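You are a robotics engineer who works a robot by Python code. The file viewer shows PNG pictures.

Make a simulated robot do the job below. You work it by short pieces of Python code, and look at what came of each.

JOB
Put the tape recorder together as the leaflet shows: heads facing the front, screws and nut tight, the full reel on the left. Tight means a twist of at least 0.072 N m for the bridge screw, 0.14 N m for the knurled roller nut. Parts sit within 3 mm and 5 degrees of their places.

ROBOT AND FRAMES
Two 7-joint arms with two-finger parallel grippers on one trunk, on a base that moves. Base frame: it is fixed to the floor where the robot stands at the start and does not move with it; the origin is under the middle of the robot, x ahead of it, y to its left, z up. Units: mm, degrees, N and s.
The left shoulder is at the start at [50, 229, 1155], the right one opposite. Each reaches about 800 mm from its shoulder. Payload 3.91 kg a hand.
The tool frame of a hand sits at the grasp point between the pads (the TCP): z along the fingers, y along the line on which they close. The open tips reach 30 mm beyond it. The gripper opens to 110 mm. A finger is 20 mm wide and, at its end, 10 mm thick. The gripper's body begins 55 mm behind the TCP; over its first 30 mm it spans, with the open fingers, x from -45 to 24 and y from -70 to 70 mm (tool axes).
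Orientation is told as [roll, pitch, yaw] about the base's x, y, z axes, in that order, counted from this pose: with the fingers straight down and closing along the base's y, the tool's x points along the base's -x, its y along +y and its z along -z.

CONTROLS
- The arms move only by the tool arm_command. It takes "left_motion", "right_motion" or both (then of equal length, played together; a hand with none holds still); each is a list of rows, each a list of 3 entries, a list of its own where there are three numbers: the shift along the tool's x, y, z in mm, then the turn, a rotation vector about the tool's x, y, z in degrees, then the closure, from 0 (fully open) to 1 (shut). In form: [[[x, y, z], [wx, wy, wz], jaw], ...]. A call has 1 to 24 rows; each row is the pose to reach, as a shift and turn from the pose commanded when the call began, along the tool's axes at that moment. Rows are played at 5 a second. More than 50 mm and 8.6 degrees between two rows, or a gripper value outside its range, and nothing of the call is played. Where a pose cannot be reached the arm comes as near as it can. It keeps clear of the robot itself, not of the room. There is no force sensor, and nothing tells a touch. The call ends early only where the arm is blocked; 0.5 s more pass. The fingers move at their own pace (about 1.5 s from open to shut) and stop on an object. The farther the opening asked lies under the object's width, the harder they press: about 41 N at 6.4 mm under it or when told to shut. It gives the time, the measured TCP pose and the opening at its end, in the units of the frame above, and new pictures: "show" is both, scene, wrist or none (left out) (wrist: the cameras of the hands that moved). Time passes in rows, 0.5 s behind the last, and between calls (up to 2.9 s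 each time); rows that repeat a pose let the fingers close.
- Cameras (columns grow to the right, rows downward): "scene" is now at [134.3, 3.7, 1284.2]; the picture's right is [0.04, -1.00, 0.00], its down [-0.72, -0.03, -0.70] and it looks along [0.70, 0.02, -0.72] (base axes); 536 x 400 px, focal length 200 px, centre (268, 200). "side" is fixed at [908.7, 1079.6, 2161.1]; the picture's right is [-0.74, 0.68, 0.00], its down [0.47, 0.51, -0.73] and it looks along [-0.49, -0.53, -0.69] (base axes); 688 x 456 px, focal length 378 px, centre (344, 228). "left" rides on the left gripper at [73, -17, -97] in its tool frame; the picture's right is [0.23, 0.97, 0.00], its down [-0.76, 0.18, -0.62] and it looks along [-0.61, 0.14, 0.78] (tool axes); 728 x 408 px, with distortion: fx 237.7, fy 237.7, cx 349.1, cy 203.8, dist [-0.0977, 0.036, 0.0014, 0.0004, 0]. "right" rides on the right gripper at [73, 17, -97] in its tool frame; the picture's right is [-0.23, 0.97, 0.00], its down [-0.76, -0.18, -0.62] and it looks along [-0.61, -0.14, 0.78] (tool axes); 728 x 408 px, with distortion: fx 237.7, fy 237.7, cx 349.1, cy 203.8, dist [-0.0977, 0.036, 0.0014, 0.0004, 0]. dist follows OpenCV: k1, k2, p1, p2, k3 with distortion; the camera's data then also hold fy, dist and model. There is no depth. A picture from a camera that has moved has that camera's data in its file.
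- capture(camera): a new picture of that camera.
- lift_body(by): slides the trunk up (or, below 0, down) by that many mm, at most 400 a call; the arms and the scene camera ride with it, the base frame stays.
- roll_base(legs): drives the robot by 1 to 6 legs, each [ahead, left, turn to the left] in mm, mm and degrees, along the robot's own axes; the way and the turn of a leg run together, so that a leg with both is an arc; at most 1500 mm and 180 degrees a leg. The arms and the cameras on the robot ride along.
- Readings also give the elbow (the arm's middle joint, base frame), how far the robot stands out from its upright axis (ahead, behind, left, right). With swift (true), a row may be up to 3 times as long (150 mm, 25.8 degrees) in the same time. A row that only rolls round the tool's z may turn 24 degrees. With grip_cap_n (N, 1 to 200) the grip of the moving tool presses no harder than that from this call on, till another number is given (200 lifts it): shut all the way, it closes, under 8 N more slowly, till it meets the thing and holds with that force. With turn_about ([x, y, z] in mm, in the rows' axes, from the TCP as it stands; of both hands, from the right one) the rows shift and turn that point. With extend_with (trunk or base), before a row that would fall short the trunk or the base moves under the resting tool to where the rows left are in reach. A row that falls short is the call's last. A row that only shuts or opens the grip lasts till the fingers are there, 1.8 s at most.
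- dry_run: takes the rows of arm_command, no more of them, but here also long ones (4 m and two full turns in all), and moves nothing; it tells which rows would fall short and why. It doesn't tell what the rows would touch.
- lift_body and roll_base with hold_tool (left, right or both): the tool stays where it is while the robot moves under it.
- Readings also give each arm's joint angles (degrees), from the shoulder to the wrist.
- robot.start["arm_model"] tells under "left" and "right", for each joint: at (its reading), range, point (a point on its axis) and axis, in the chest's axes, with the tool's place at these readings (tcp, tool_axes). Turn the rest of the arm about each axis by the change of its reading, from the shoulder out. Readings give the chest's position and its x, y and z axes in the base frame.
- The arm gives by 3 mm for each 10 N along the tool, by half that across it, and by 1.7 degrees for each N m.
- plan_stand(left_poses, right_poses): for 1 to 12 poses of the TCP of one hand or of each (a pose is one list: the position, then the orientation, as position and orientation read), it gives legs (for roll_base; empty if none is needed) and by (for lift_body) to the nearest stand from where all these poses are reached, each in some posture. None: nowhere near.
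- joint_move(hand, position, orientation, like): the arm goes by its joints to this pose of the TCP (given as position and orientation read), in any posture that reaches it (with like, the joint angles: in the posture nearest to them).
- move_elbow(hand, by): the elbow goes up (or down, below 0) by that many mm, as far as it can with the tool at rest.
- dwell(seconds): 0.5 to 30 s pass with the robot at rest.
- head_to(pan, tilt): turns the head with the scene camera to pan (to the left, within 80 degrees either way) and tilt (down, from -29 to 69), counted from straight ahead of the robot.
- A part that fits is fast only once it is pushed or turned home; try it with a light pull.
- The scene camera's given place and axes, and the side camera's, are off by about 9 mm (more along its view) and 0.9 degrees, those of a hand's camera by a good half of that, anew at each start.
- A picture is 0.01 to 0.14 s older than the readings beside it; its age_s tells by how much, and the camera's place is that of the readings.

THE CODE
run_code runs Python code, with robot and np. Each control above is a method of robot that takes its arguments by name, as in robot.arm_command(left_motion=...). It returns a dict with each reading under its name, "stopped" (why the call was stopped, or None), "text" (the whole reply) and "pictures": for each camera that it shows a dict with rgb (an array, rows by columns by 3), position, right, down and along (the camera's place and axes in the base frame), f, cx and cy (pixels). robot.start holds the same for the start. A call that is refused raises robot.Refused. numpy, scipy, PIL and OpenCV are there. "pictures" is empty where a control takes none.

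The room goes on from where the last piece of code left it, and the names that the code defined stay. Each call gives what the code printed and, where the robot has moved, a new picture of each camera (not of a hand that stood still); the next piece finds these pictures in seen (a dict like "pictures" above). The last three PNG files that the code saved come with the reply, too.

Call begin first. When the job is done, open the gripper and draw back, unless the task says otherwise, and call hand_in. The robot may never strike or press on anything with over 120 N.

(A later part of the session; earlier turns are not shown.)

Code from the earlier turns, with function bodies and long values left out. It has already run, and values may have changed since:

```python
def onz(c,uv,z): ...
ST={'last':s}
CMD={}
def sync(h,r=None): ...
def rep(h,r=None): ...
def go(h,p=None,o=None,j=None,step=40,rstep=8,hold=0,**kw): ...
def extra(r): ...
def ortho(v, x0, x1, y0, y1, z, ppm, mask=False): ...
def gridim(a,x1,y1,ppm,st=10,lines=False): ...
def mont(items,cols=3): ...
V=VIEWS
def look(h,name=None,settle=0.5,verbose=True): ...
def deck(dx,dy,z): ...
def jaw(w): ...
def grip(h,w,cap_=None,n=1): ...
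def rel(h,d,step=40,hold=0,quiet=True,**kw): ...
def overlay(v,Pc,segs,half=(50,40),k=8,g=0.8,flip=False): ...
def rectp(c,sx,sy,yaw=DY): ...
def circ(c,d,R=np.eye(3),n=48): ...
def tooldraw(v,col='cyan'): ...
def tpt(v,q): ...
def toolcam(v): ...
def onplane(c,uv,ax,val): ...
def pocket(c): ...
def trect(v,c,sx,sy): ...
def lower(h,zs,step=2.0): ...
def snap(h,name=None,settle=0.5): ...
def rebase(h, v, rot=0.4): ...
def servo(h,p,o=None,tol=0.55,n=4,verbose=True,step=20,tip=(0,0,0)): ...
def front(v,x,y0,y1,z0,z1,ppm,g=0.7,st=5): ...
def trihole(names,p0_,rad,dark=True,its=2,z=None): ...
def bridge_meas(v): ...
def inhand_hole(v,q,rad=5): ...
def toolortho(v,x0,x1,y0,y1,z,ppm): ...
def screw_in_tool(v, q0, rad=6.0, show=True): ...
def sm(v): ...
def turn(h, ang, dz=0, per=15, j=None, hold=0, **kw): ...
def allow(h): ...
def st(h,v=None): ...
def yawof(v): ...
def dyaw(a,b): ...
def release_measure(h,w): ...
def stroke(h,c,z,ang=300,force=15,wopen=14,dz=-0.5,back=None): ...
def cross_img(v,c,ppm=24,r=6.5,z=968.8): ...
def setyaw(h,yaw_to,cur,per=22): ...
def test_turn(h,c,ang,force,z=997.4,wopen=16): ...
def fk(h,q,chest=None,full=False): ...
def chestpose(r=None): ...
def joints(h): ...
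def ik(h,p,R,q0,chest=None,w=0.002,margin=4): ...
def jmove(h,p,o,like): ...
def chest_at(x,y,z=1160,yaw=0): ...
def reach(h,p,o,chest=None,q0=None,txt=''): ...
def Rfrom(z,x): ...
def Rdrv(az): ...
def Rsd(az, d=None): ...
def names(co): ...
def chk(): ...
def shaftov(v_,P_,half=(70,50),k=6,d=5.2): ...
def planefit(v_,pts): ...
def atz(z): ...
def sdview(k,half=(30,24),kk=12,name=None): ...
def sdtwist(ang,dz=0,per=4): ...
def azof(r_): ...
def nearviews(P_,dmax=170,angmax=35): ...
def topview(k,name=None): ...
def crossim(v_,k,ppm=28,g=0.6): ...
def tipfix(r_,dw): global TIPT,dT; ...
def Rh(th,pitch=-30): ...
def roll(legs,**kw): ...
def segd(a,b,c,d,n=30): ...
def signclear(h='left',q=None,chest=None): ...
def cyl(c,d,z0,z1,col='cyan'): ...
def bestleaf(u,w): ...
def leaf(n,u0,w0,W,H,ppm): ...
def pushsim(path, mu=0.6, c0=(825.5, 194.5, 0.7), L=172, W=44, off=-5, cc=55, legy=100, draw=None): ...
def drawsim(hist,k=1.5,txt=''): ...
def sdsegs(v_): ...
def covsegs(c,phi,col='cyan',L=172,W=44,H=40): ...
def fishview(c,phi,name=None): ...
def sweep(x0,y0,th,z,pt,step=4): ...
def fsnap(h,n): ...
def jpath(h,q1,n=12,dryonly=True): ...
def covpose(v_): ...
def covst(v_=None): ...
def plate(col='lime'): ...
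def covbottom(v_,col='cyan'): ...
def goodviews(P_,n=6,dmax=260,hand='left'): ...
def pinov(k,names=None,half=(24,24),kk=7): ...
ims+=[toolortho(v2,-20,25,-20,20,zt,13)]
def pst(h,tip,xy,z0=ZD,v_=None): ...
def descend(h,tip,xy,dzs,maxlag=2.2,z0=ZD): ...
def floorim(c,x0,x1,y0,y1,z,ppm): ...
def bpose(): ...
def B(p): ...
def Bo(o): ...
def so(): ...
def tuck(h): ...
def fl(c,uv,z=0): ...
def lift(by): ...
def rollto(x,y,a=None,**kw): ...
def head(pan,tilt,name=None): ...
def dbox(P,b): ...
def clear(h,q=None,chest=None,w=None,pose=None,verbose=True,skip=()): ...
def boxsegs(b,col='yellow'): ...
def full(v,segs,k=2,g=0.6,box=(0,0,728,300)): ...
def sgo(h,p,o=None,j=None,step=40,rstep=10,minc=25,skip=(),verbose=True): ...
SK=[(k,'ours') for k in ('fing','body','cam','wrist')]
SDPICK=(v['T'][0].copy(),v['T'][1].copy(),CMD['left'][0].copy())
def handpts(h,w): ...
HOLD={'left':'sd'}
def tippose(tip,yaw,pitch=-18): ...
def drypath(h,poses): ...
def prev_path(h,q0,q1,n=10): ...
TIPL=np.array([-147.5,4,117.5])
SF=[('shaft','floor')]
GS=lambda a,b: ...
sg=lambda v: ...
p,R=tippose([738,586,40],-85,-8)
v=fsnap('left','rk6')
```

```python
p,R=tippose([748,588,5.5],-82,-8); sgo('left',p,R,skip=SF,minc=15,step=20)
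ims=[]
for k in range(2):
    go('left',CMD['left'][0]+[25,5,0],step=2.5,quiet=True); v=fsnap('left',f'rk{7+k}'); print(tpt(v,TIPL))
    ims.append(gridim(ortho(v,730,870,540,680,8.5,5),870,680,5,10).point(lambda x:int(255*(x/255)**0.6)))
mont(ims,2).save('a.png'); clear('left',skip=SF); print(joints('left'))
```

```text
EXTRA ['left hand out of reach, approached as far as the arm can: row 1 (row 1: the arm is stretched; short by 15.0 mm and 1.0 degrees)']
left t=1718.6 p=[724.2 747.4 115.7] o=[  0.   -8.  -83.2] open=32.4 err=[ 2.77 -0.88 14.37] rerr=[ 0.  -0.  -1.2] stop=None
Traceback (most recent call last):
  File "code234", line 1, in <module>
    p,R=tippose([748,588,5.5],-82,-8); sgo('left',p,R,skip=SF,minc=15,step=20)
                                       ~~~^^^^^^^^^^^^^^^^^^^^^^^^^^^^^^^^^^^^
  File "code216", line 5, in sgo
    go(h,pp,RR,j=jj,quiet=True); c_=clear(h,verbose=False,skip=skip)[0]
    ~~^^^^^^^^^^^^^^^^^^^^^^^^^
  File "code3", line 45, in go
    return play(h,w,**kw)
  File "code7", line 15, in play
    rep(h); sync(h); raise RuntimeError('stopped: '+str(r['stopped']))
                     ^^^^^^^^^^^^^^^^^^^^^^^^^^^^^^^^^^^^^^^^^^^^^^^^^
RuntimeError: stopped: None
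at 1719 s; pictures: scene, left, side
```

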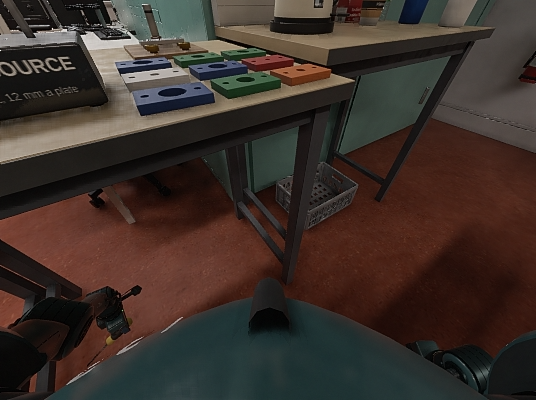

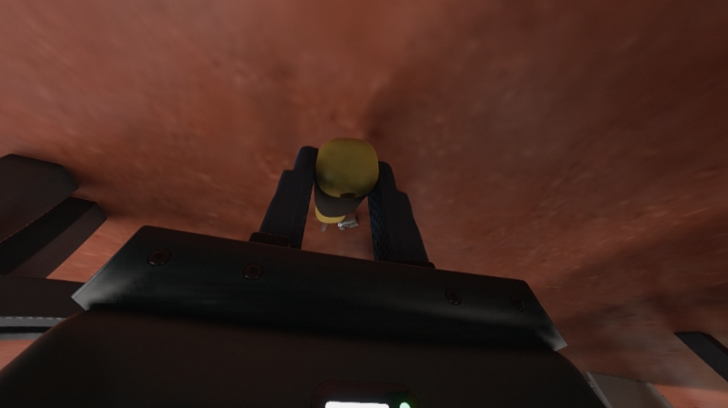

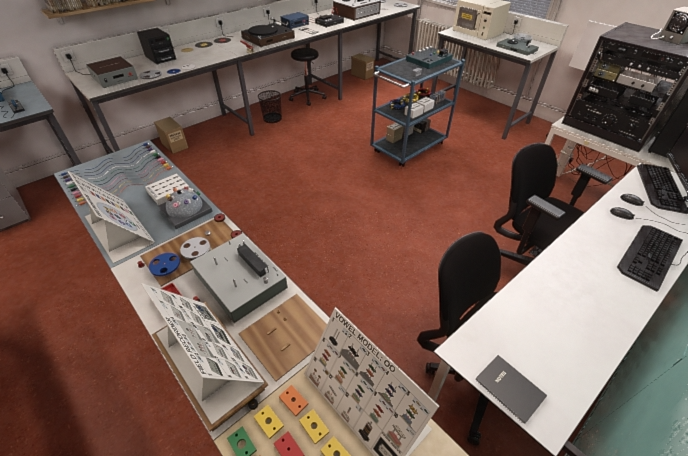

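```python
p,R=tippose([750,588,40],-84,0); sgo('left',p,R,skip=SF,minc=15)
rollto(1245,985,145,hold_tool='left'); clear('left',skip=SF)
p,R=tippose([748,590,5.5],-82,0); sgo('left',p,R,skip=SF,minc=15,step=20)
ims=[]
for k in range(2):
    go('left',CMD['left'][0]+[25,5,0],step=2.5,quiet=True); v=fsnap('left',f'rk{7+k}'); print(tpt(v,TIPL))
    ims.append(gridim(ortho(v,730,870,540,680,8.5,5),870,680,5,10).point(lambda x:int(255*(x/255)**0.6)))
mont(ims,2).save('a.png'); clear('left',skip=SF); print(joints('left'))
```

```text
left t=1720.1 p=[728.3 735.7 158.2] o=[ -0.1   0.1 -84.1] open=32.4 err=[-2.3   1.43  0.7 ] rerr=[ 0.09  0.11 -0.1 ] stop=None
   [   1.8   36.4   -5.8   45.8 -133.1   54.4  -75.2]  clear [(72, 'shoulder', 'top'), (79, 'handle', 'floor'), (86, 'shaft', 'str'), (91, 'upper', 'top'), (97, 'shoulder', 'apron'), (101, 'upper', 'apron')] elbow [965. 712. 534.]
None []
stands out [365.0, 295.0, 556.0, 471.0] base [1244.4, 989.1, 145.3] chest [1244.1, 986.6, 783.7]
  clear [(52, 'shoulder', 'top'), (74, 'upper', 'top'), (75, 'upper', 'leg'), (77, 'shoulder', 'apron'), (79, 'handle', 'floor'), (79, 'fore', 'leg')] elbow [963. 684. 531.]
left t=1722.5 p=[724.7 736.  123.4] o=[  0.1  -0.2 -81.8] open=32.4 err=[1.19 0.49 0.4 ] rerr=[-0.18 -0.13  0.2 ] stop=None
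   [   7.1   31.8   -8.8   34.9 -134.3   48.3  -75.4]  clear [(44, 'handle', 'floor'), (52, 'shoulder', 'top'), (73, 'upper', 'top'), (77, 'shoulder', 'apron'), (83, 'upper', 'apron'), (91, 'fing', 'floor')] elbow [937. 726. 523.]
[773.62 594.38   7.05]
[798.84 600.13   5.63]
  clear [(44, 'handle', 'floor'), (52, 'shoulder', 'top'), (75, 'upper', 'top'), (77, 'shoulder', 'apron'), (78, 'shaft', 'leg'), (90, 'upper', 'leg')] elbow [983. 689. 520.]
[  -5.7   32.5   -9.3   52.9 -137.8   49.4  -63.2]
at 1729 s; pictures: scene, right, left, side, a.png
```

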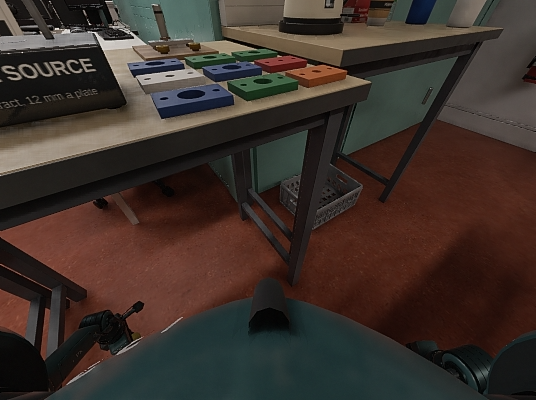

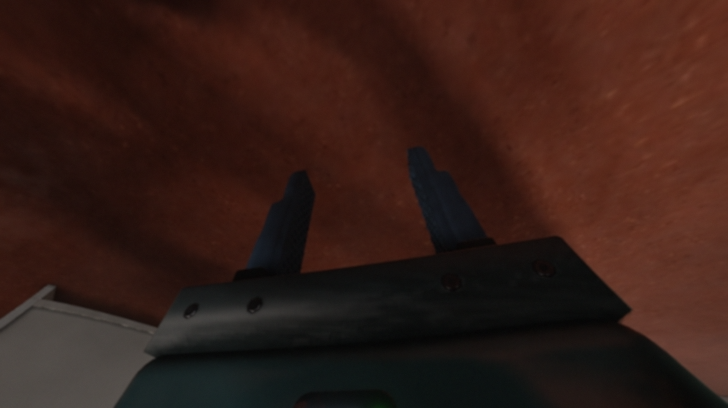

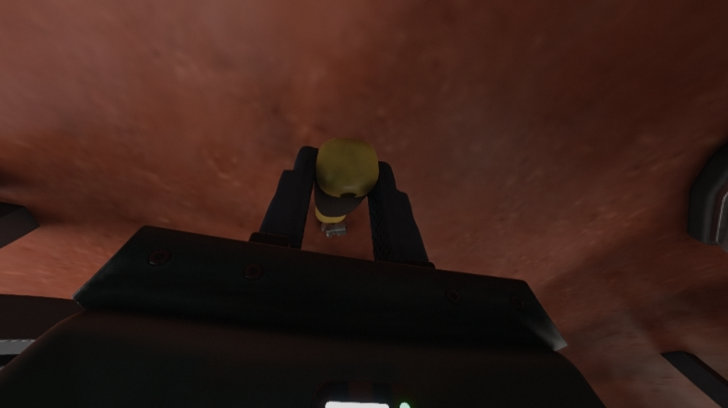

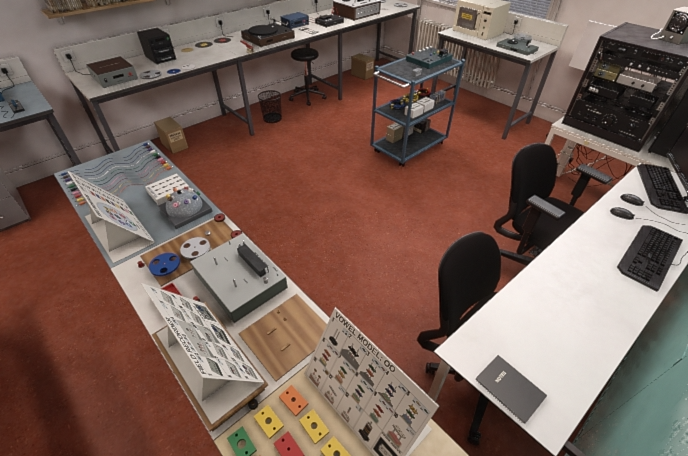

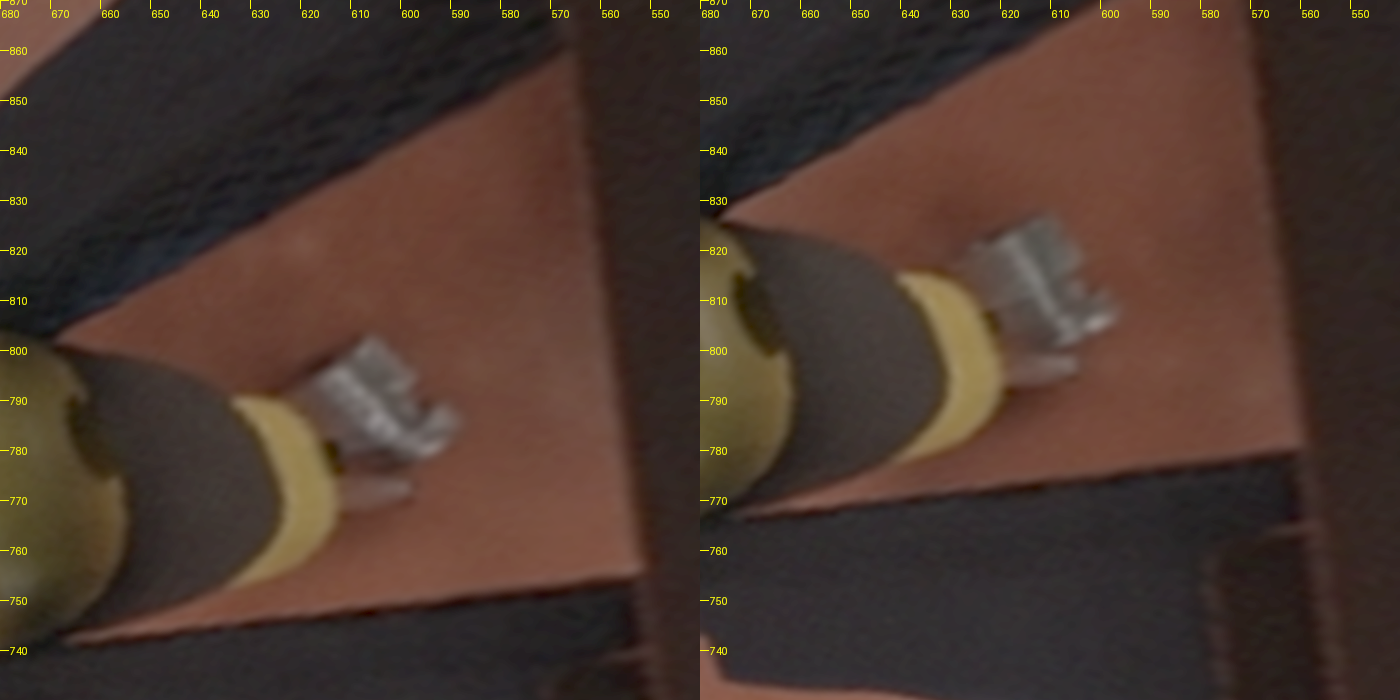

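```python
ims=[]
for k in range(3):
    go('left',CMD['left'][0]+[28,10,0],step=2.5,quiet=True); v=fsnap('left',f'rk{9+k}'); t_=tpt(v,TIPL); print(t_); c_=clear('left',skip=SF)
    x0=int(t_[0]//10*10)-40; y0=int(t_[1]//10*10)-40
    ims.append(gridim(ortho(v,x0,x0+100,y0,y0+100,8.5,5),x0+100,y0+100,5,10).point(lambda x:int(255*(x/255)**0.6)))
    if min(d for d,a,b in c_ if b!='floor')<35: break
mont(ims,3).save('a.png'); print(joints('left'))
```

```text
[827.26 609.32   6.62]
  clear [(44, 'handle', 'floor'), (52, 'shoulder', 'top'), (62, 'shaft', 'leg'), (75, 'upper', 'top'), (77, 'shoulder', 'apron'), (92, 'fing', 'floor')] elbow [1008.  680.  518.]
[855.19 620.22   6.53]
  clear [(45, 'handle', 'floor'), (52, 'shoulder', 'top'), (60, 'shaft', 'leg'), (75, 'upper', 'top'), (77, 'shoulder', 'apron'), (93, 'fing', 'floor')] elbow [1027.  672.  519.]
[882.72 629.5    7.07]
  clear [(45, 'handle', 'floor'), (52, 'shoulder', 'top'), (70, 'shaft', 'leg'), (75, 'upper', 'top'), (77, 'shoulder', 'apron'), (92, 'fing', 'floor')] elbow [1046.  666.  520.]
[ -19.2   28.9   -8.9   70.9 -148.7   50.1  -49.1]
at 1738 s; pictures: scene, left, side, a.png
```

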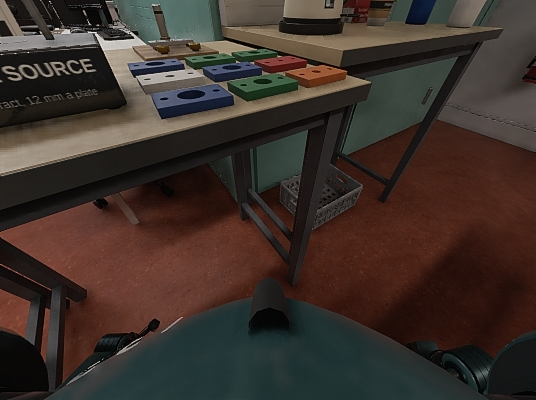

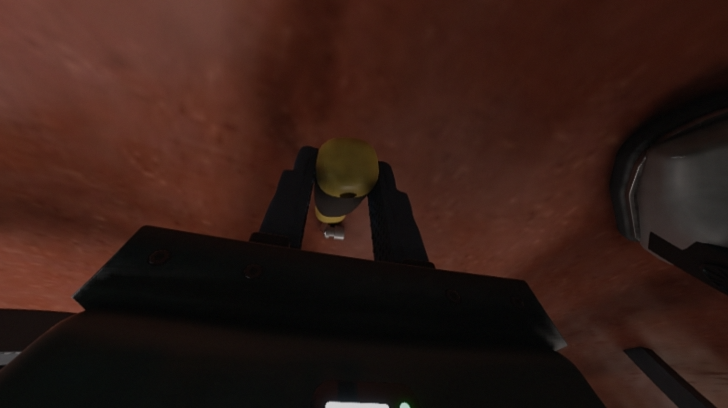

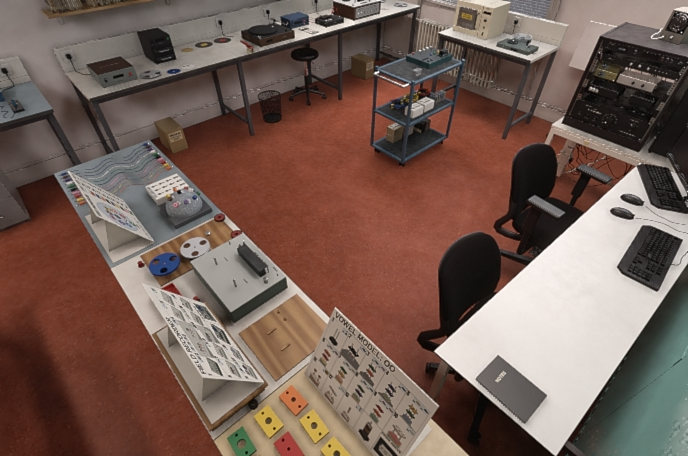

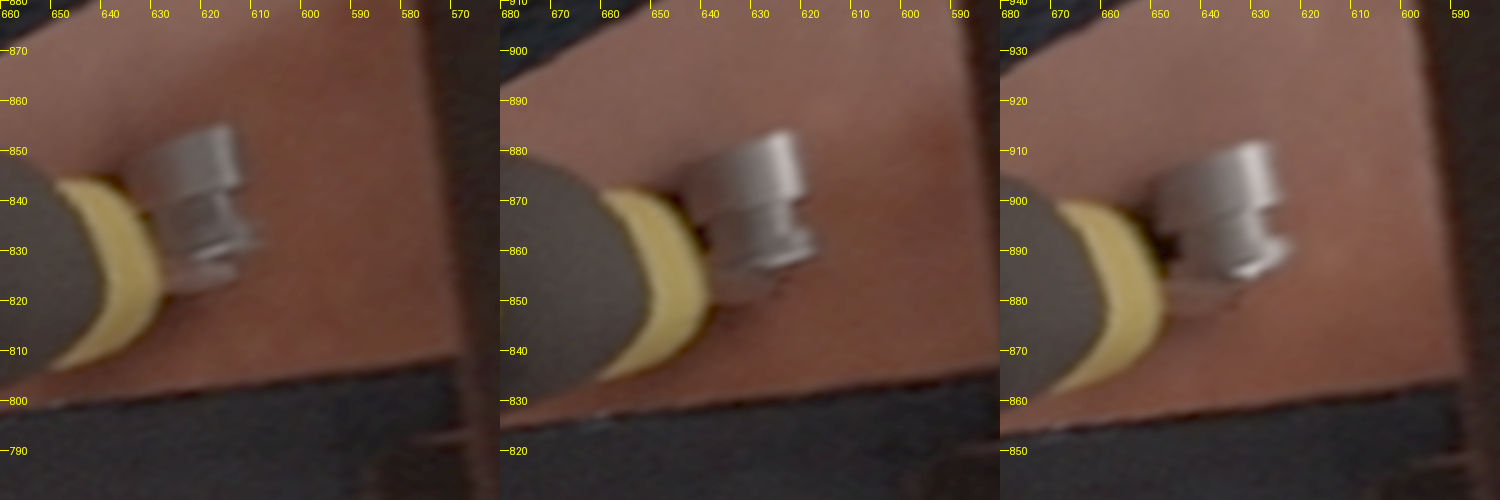

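```python
rollto(1300,1010,145,hold_tool='left'); clear('left',skip=SF)
ims=[]
for k,d in enumerate(([-2,-2,0],[26,8,0],[26,8,0],[22,6,0])):
    go('left',CMD['left'][0]+d,step=2.5,quiet=True); v=fsnap('left',f'rk{12+k}'); t_=tpt(v,TIPL); print(t_); c_=clear('left',skip=SF)
    x0=int(t_[0]//10*10)-40; y0=int(t_[1]//10*10)-40
    ims.append(gridim(ortho(v,x0,x0+100,y0,y0+100,8.5,4),x0+100,y0+100,4,10).point(lambda x:int(255*(x/255)**0.6)))
    if min(d for d,a,b in c_ if b!='floor')<35: break
go('left',CMD['left'][0]+[-8,-2,0],step=4,quiet=True); go('left',CMD['left'][0]+[0,0,40],step=10,quiet=True)
mont(ims,4).save('a.png'); print(joints('left'))
```

```text
None []
stands out [316.0, 295.0, 502.0, 472.0] base [1302.4, 1008.5, 144.6] chest [1300.7, 1009.2, 783.3]
  clear [(44, 'handle', 'floor'), (71, 'shaft', 'leg'), (92, 'fing', 'floor'), (107, 'shoulder', 'top'), (130, 'upper', 'top'), (133, 'shoulder', 'apron')] elbow [1063.  702.  519.]
[880.15 627.62   5.76]
  clear [(44, 'handle', 'floor'), (69, 'shaft', 'leg'), (92, 'fing', 'floor'), (107, 'shoulder', 'top'), (130, 'upper', 'top'), (131, 'shaft', 'leg2')] elbow [1062.  702.  519.]
[906.07 637.24   5.57]
  clear [(44, 'handle', 'floor'), (77, 'shaft', 'leg'), (91, 'fing', 'floor'), (107, 'shoulder', 'top'), (130, 'upper', 'top'), (133, 'shoulder', 'apron')] elbow [1080.  694.  520.]
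[931.96 643.39   6.53]
  clear [(45, 'handle', 'floor'), (89, 'shaft', 'leg'), (92, 'fing', 'floor'), (107, 'shoulder', 'top'), (130, 'upper', 'top'), (133, 'shoulder', 'apron')] elbow [1098.  686.  522.]
[953.5  650.26   5.21]
  clear [(43, 'handle', 'floor'), (91, 'fing', 'floor'), (104, 'shaft', 'leg'), (107, 'shoulder', 'top'), (130, 'upper', 'top'), (133, 'shoulder', 'apron')] elbow [1112.  684.  522.]
[ -26.5   32.    -5.8   83.8 -148.9   55.5  -44.8]
at 1752 s; pictures: scene, right, left, side, a.png
```

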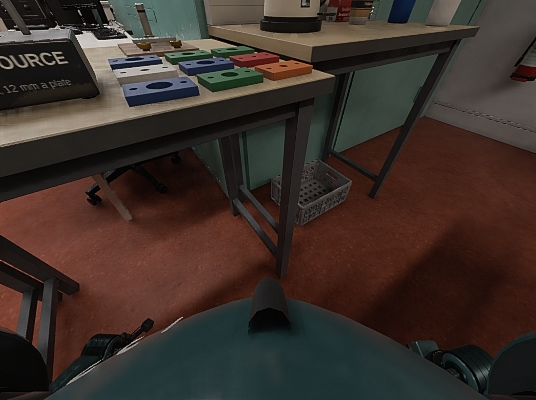

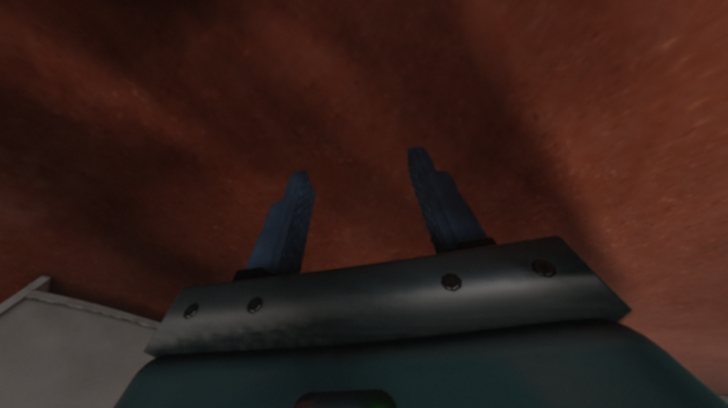

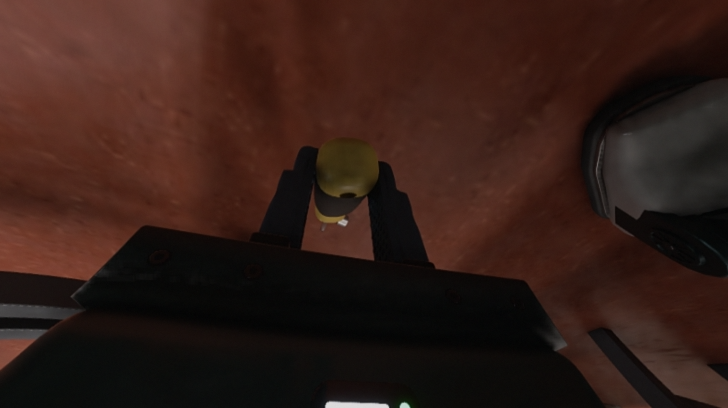

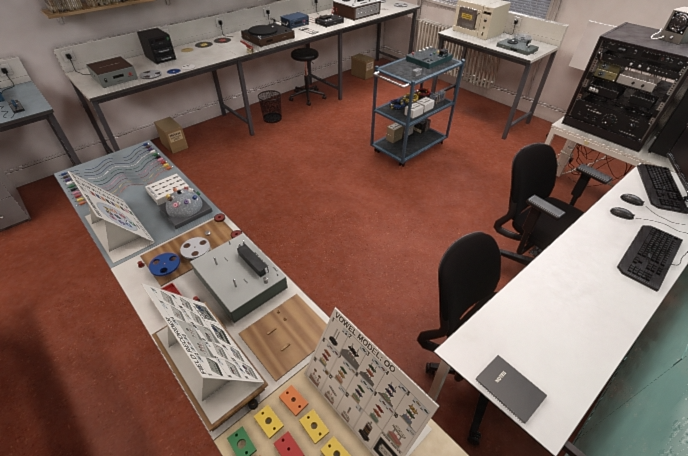

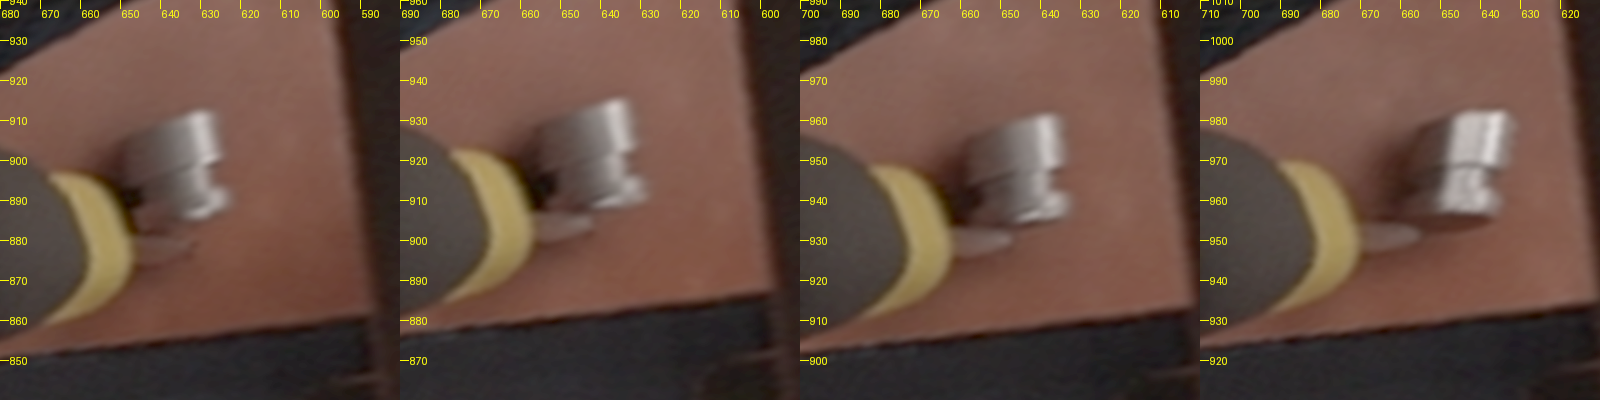

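```python
sgo('left',CMD['left'][0]+[0,-15,60],[0,0,-105],skip=SF)
rollto(1330,1010,180); clear('left',skip=SF); print(joints('left'))
lift(250); lift(235); clear('left')
rollto(1325,-20,180); clear('left'); rep('left'); print(joints('left')); rep('right')
```

```text
left t=1754.3 p=[918.6 779.3 223.4] o=[   0.1    0.2 -105. ] open=32.3 err=[-2.9  0.4  2. ] rerr=[ 0.17 -0.15 -0.  ] stop=None
   [ -35.4   44.3   -5.5   98.2 -142.3   57.1  -58.3]  clear [(78, 'shaft', 'leg'), (87, 'shaft', 'str'), (107, 'shoulder', 'top'), (114, 'fore', 'leg'), (130, 'upper', 'top'), (133, 'shoulder', 'apron')] elbow [1096.  610.  589.]
None []
stands out [295.0, 295.0, 511.0, 472.0] base [1327.8, 1012.0, 179.8] chest [1327.2, 1010.6, 782.1]
  clear [(143, 'handle', 'floor'), (173, 'body', 'leg'), (186, 'body', 'leg2'), (191, 'fing', 'floor'), (191, 'fore', 'leg'), (198, 'wrist', 'leg')] elbow [1388.  567.  588.]
[ -35.3   44.1   -5.6   98.2 -143.    57.2  -57.9]
None [] [-253.0, 250.0]
stands out [295.0, 295.0, 511.0, 471.0] base [1327.8, 1012.0, 179.8] chest [1328.1, 1009.3, 1030.9]
None [] [-488.0, 15.0]
stands out [295.0, 295.0, 511.0, 472.0] base [1327.8, 1012.0, 179.8] chest [1327.3, 1010.1, 1266.3]
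  clear [(133, 'body', 'top'), (138, 'cam', 'top'), (157, 'fore', 'top'), (159, 'wrist', 'top'), (163, 'body', 'apron'), (168, 'cam', 'apron')] elbow [1388.  566. 1073.]
None []
stands out [295.0, 295.0, 511.0, 473.0] base [1314.2, -29.3, 179.0] chest [1316.3, -29.3, 1266.8]
  clear [(132, 'body', 'ours'), (138, 'cam', 'ours'), (156, 'fore', 'ours'), (158, 'wrist', 'ours'), (166, 'body', 'eeg1'), (166, 'body', 'eeg2')] elbow [1371. -475. 1073.]
left t=1773.4 p=[1130.9 -432.8  707.9] o=[ -0.1  -0.2 -70.6] open=32.3 err=[0. 0. 0.] rerr=[0. 0. 0.] stop=None
[ -35.3   44.3   -5.7   98.4 -142.9   57.3  -57.7]
right t=1773.4 p=[1178.6  329.7  787. ] o=[ 0.3  0.  89. ] open=59.7 err=[0. 0. 0.] rerr=[0. 0. 0.] stop=None
at 1773 s; pictures: scene, right, left, side
```

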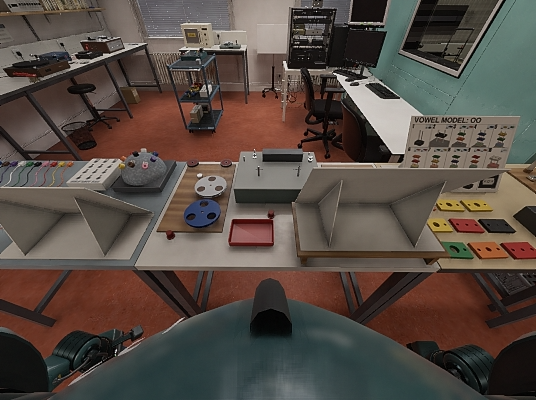

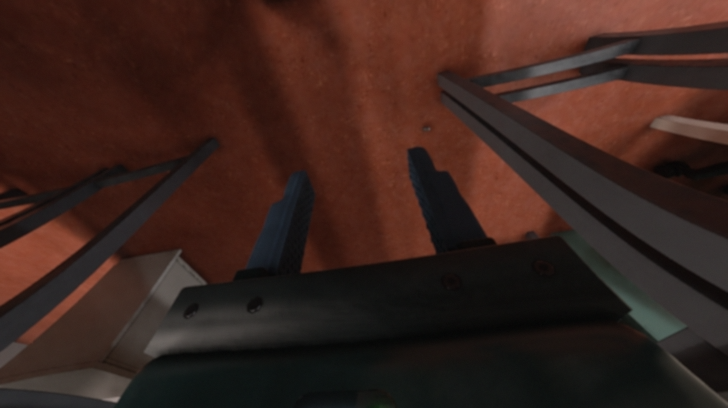

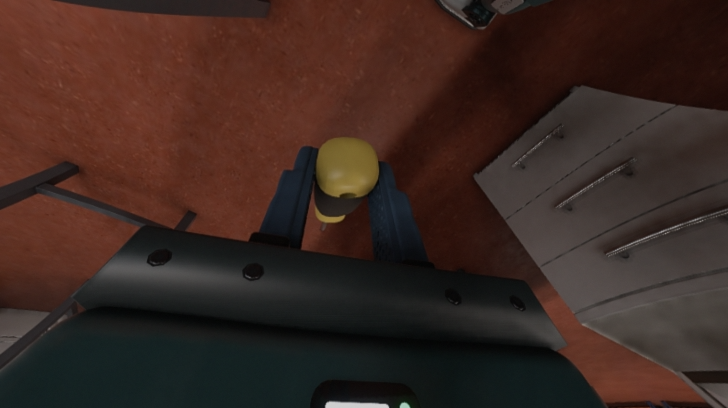

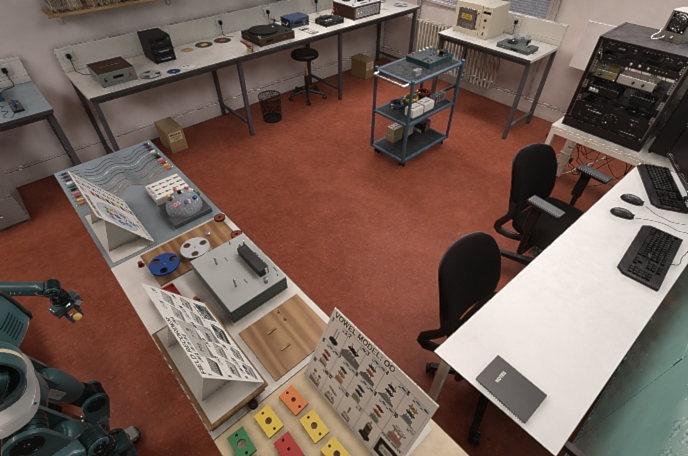

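```python
cz=ST['last']['chest position'][2]
sgo('left',B([210,340,cz-560]),Bo([0,-5,90]))
for i in range(3):
    if joints('left')[0]<30:
        r=robot.move_elbow(hand='left',by=40); ST['last']=r; print(extra(r),joints('left'),r['left_elbow'])
clear('left')
```

```text
left t=1776.1 p=[1100.8 -366.   706.8] o=[ -0.2  -5.1 -91. ] open=32.3 err=[ 2.5  -0.42  0.  ] rerr=[-0.1   0.2  -0.02] stop=None
   [ -24.3   41.4  -20.3  102.1 -157.1   66.1  -61.8]  clear [(105, 'body', 'ours'), (127, 'fore', 'ours'), (127, 'wrist', 'ours'), (137, 'cam', 'ours'), (145, 'fing', 'ours'), (152, 'body', 'eeg1')] elbow [1339. -458. 1043.]
[] [ -12.4   54.6  -42.3  102.1 -152.1   59.3  -45.6] [1283.6, -504.3, 1077.3]
[] [  15.8   62.6  -80.6  101.9 -149.3   50.7  -27.5] [1209.8, -523.1, 1113.9]
[] [  55.9   56.1 -133.3  101.7 -150.1   39.5   -1.8] [1114.7, -507.9, 1151.4]
  clear [(105, 'body', 'ours'), (126, 'fore', 'ours'), (128, 'wrist', 'ours'), (138, 'cam', 'ours'), (146, 'fing', 'ours'), (152, 'body', 'eeg1')] elbow [1114. -506. 1150.]
at 1780 s; pictures: scene, left, side
```

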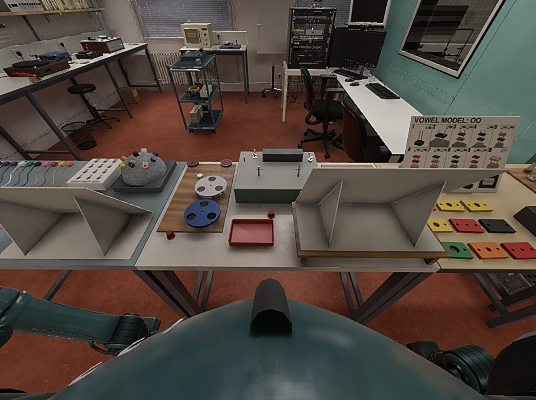

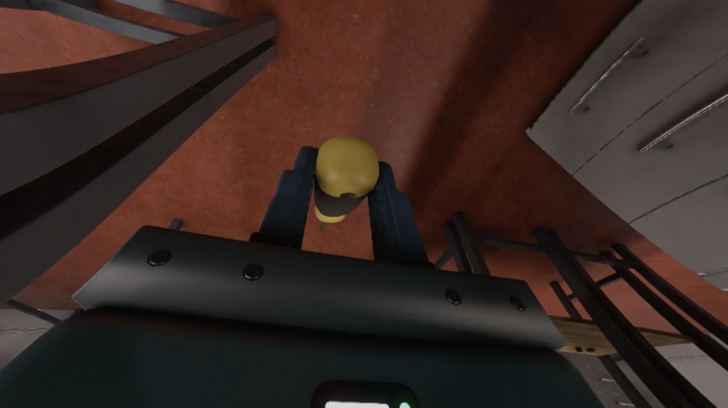

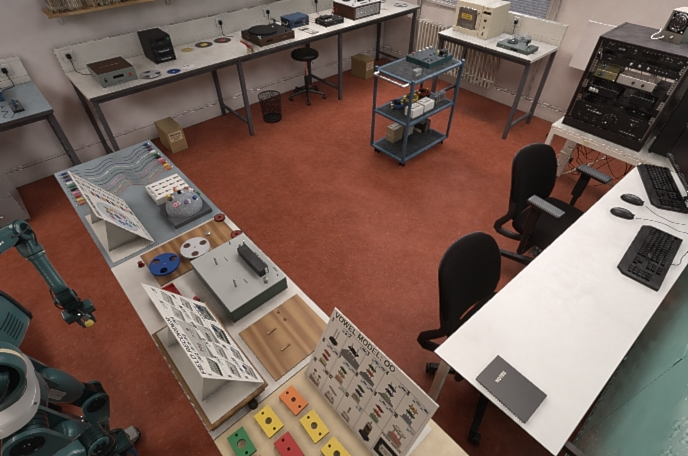

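```python
sgo('left',B([255,330,900]),Bo([0,-10,90]))
sgo('left',B([266,345,1080]),Bo([0,-12,95]))
rollto(1320,-20,145); clear('left',skip=SK)
sgo('left',[760,-180,1090],[0,-20,-80],skip=SK,rstep=15)
sgo('left',[700,-275,1090],[0,-22,-10],skip=SK,rstep=15)
```

```text
left t=1783.7 p=[1056.3 -356.   897. ] o=[  0.1  -9.9 -91.1] open=32.3 err=[ 2.82 -1.1  -3.  ] rerr=[ 0.1  -0.1  -0.08] stop=None
   [  70.9   77.6 -114.   132.7 -129.3   72.3  -23.8]  clear [(108, 'fing', 'ours'), (114, 'handle', 'ours'), (116, 'body', 'eeg1'), (116, 'body', 'eeg2'), (116, 'body', 'eeg3'), (117, 'body', 'ours')] elbow [1180. -554. 1231.]
left t=1787.1 p=[1045.1 -370.  1077.8] o=[ -0.1 -12.  -86.1] open=32.3 err=[ 2.88 -0.29 -2.2 ] rerr=[-0.01  0.1  -0.12] stop=None
   [ 90.3  88.4 -90.8 142.9 -96.6 100.  -31.2]  clear [(98, 'body', 'eeg3'), (116, 'body', 'eeg2'), (137, 'handle', 'eeg2'), (137, 'handle', 'eeg3'), (139, 'wrist', 'eeg3'), (144, 'fing', 'eeg3')] elbow [1229. -565. 1267.]
None []
stands out [326.0, 295.0, 600.0, 472.0] base [1321.8, -21.0, 144.3] chest [1321.9, -21.5, 1264.9]
  clear [(64, 'upper', 'eeg3'), (71, 'fore', 'eeg3'), (93, 'cam', 'leafl'), (135, 'body', 'leafl'), (135, 'upper', 'eeg2'), (142, 'wrist', 'leafl')] elbow [ 942. -411. 1265.]
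left t=1793.6 p=[ 759.3 -179.5 1089.9] o=[  0.1 -20.  -80.3] open=32.3 err=[-0.7  0.5 -0.1] rerr=[ 0.02 -0.09 -0.27] stop=None
   [ 88.8  78.6 -88.3 104.8 -96.5 109.6 -19.3]  clear [(78, 'upper', 'eeg3'), (85, 'fore', 'eeg3'), (110, 'shaft', 'eeg2'), (111, 'shaft', 'eeg3'), (114, 'fing', 'deck'), (117, 'handle', 'deck')] elbow [ 906. -373. 1264.]
left t=1797.7 p=[ 699.1 -274.5 1089.7] o=[  0.1 -21.8 -10.3] open=32.3 err=[-0.9  0.5 -0.3] rerr=[ 0.13  0.18 -0.26] stop=None
   [ 85.6  79.1 -85.3  69.  -84.8 111.   16.6]  clear [(78, 'upper', 'eeg3'), (85, 'fore', 'eeg3'), (140, 'fing', 'deck'), (144, 'handle', 'deck'), (145, 'upper', 'eeg2'), (151, 'body', 'eeg2')] elbow [ 908. -375. 1265.]
at 1798 s; pictures: scene, right, left, side
```

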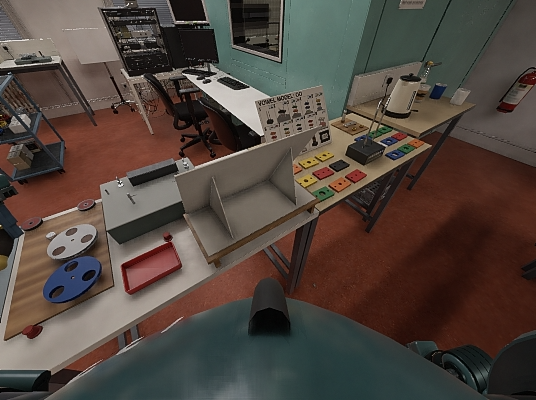

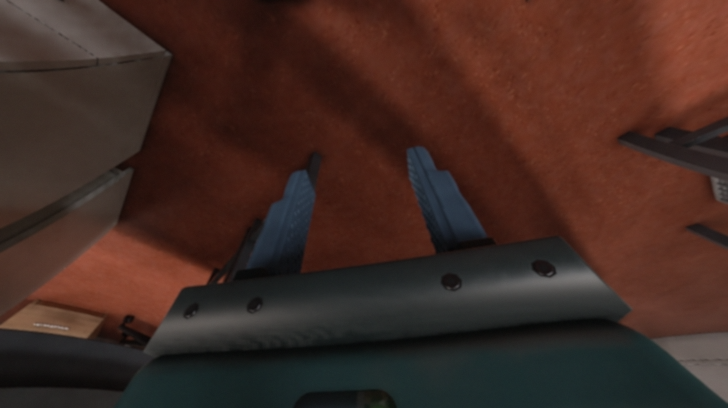

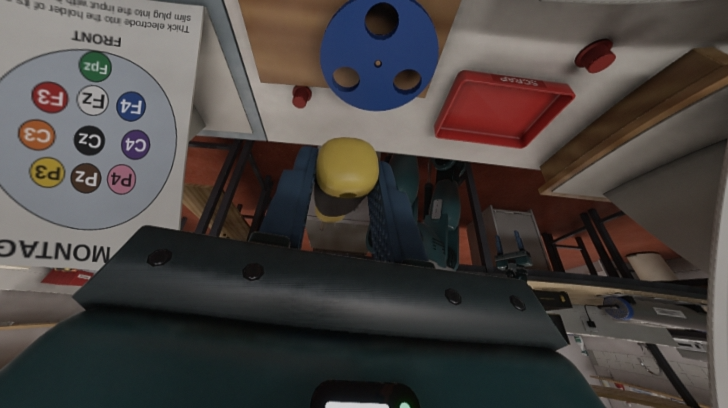

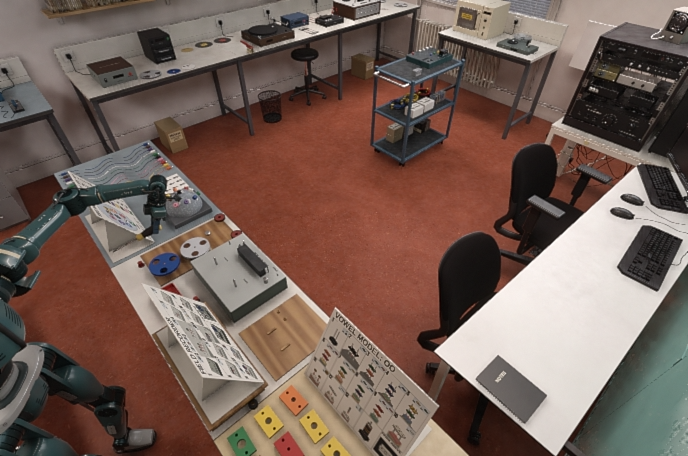

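```python
rollto(1168,-20,145); clear('left',skip=SK); clear('right')
SK2=SK+[('shaft','ours'),('handle','ours')]
sgo('left',[550,-371,990],[0,-30.5,0],skip=SK2)
r=robot.lift_body(by=-33,hold_tool='left'); ST['last']=r; sync('right'); print(extra(r)); so()
sgo('left',[550,-371,925],[0,-31,0],skip=SK2,step=25)
v=servo('left',[551,-371.5,902],[0,-31,0]); print(tpt(v,TIPL),SDPICK)
```

```text
None []
stands out [473.0, 295.0, 660.0, 471.0] base [1169.2, -19.8, 145.0] chest [1171.1, -18.9, 1269.2]
  clear [(83, 'upper', 'eeg3'), (90, 'fore', 'eeg3'), (139, 'fing', 'deck'), (142, 'upper', 'eeg2'), (147, 'handle', 'deck'), (149, 'fore', 'eeg2')] elbow [ 762. -379. 1264.]
  clear [(248, 'cam', 'ours'), (261, 'body', 'ours'), (262, 'cam', 'leafl'), (276, 'body', 'leafl'), (280, 'body', 'top'), (283, 'shoulder', 'leafl')] elbow [1510.  239. 1088.]
left t=1802.8 p=[ 550.8 -370.4  990.1] o=[  0.1 -30.5  -0.1] open=32.3 err=[0.8 0.6 0.1] rerr=[ 0.09 -0.   -0.05] stop=None
   [ 71.1  71.4 -90.2  38.1 -79.2 104.7  -0.1]  clear [(90, 'upper', 'eeg3'), (97, 'fore', 'eeg3'), (98, 'handle', 'eeg1'), (100, 'shaft', 'eeg1'), (104, 'shaft', 'eeg2'), (125, 'shaft', 'eeg3')] elbow [ 743. -350. 1231.]
[]
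stands out [446.0, 295.0, 752.0, 471.0] base [1169.1, -19.8, 145.0] chest [1171.3, -19.0, 1240.1]
left t=1805.9 p=[ 550.7 -369.8  923.2] o=[  0.1 -31.1  -0.2] open=32.3 err=[ 0.7  1.2 -1.8] rerr=[ 0.09 -0.1  -0.15] stop=None
   [ 66.   67.  -90.8  31.2 -76.5 101.5  -3.5]  clear [(93, 'upper', 'eeg3'), (97, 'handle', 'eeg1'), (100, 'fore', 'eeg3'), (100, 'shaft', 'eeg1'), (103, 'shaft', 'eeg2'), (109, 'upper', 'eeg2')] elbow [ 736. -333. 1183.]
 l1434 err [0.94 0.7  0.46] rerr [ 0.11 -0.03 -0.19] sd [0.37 0.4  0.37] open 32.3
 l1435 err [-1.31  0.35  0.57] rerr [ 0.14 -0.13 -0.25] sd [0.29 0.36 0.3 ] open 32.3
 l1436 err [-0.37  0.12 -0.81] rerr [ 0.14 -0.1  -0.23] sd [0.3  0.35 0.3 ] open 32.3
[ 737.63 -368.07  876.78] (array([ 551.27, -371.44,  891.27]), array([[-0.87,  0.  ,  0.5 ],
       [ 0.  ,  1.  , -0.  ],
       [-0.5 ,  0.  , -0.87]]), array([ 550.33, -371.41,  891.3 ]))
at 1809 s; pictures: scene, right, left, side
```

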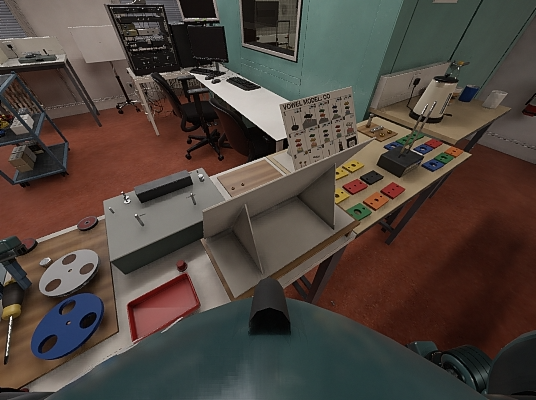

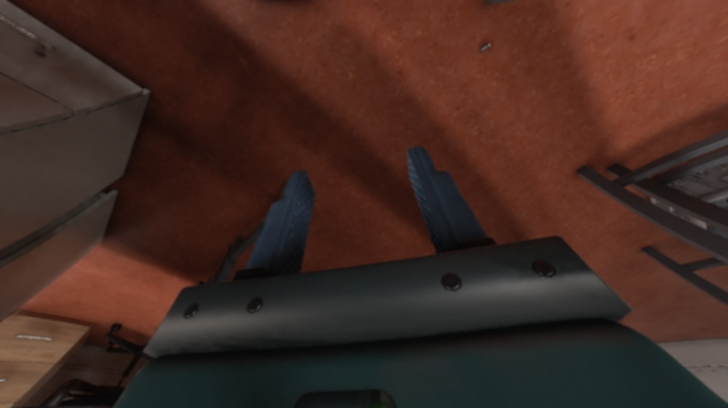

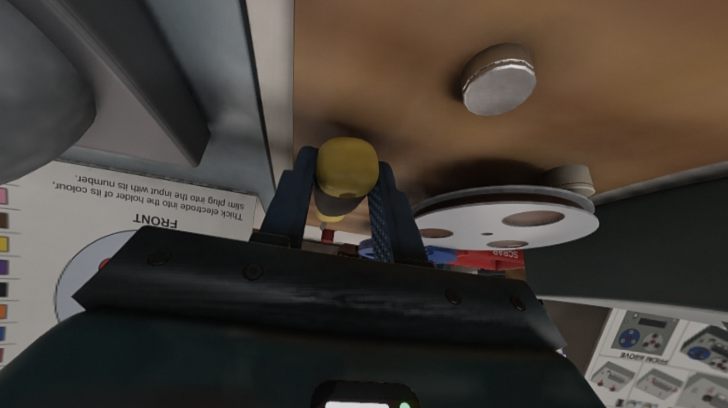

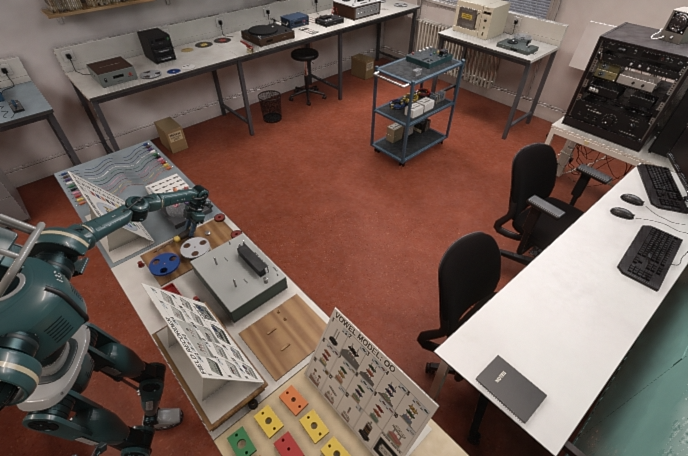

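```python
rel('left',[0,0,-10],step=3); v=look('left')
grip('left',38,None,2); grip('left',52,None,2); HOLD['left']=None
v=look('left')
rel('left',[-5,0,40],step=10); sgo('left',[550,-372,990],[0,-30,-1],skip=SK); v=look('left','sb9')
mont([gridim(ortho(V[k],500,780,-430,-300,874,3),780,-300,3,10) for k in ('sb1','sb9')],2).save('a.png')
```

```text
l1437: 140 feats (87 ok), 0 labels []; tcp [ 549.69 -371.68  891.55] o [  0.15 -31.18  -0.28] d=[-0.71 -0.09  0.13 -0.02  0.01 -0.03] sd=[0.3  0.38 0.3 ] vs cmd [-0.94 -0.3   0.36]
l1438: 150 feats (91 ok), 0 labels []; tcp [ 549.72 -371.64  891.6 ] o [  0.15 -31.17  -0.28] d=[-0.68 -0.09  0.18 -0.03  0.01 -0.03] sd=[0.3  0.39 0.3 ] vs cmd [-0.91 -0.26  0.41]
left t=1815.8 p=[ 550.9 -375.2  989.4] o=[  0.4 -30.   -1.3] open=52.0 err=[ 0.9 -3.2 -0.6] rerr=[ 0.35 -0.01 -0.1 ] stop=None
   [ 75.3  74.2 -89.5  41.7 -81.9 107.9   0.4]  clear [(71, 'upper', 'eeg3'), (78, 'fore', 'eeg3'), (109, 'upper', 'eeg2'), (115, 'fore', 'eeg2'), (130, 'fing', 'eeg1'), (154, 'body', 'eeg1')] elbow [ 750. -361. 1214.]
sb9: 351 feats (246 ok), 0 labels []; tcp [ 549.96 -374.63  989.46] o [  0.33 -30.05  -1.33] d=[-0.73 -0.06  0.48  0.02 -0.03 -0.01] sd=[0.29 0.28 0.29] vs cmd [-0.04 -2.63 -0.54]
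at 1816 s; pictures: scene, left, side, a.png
```

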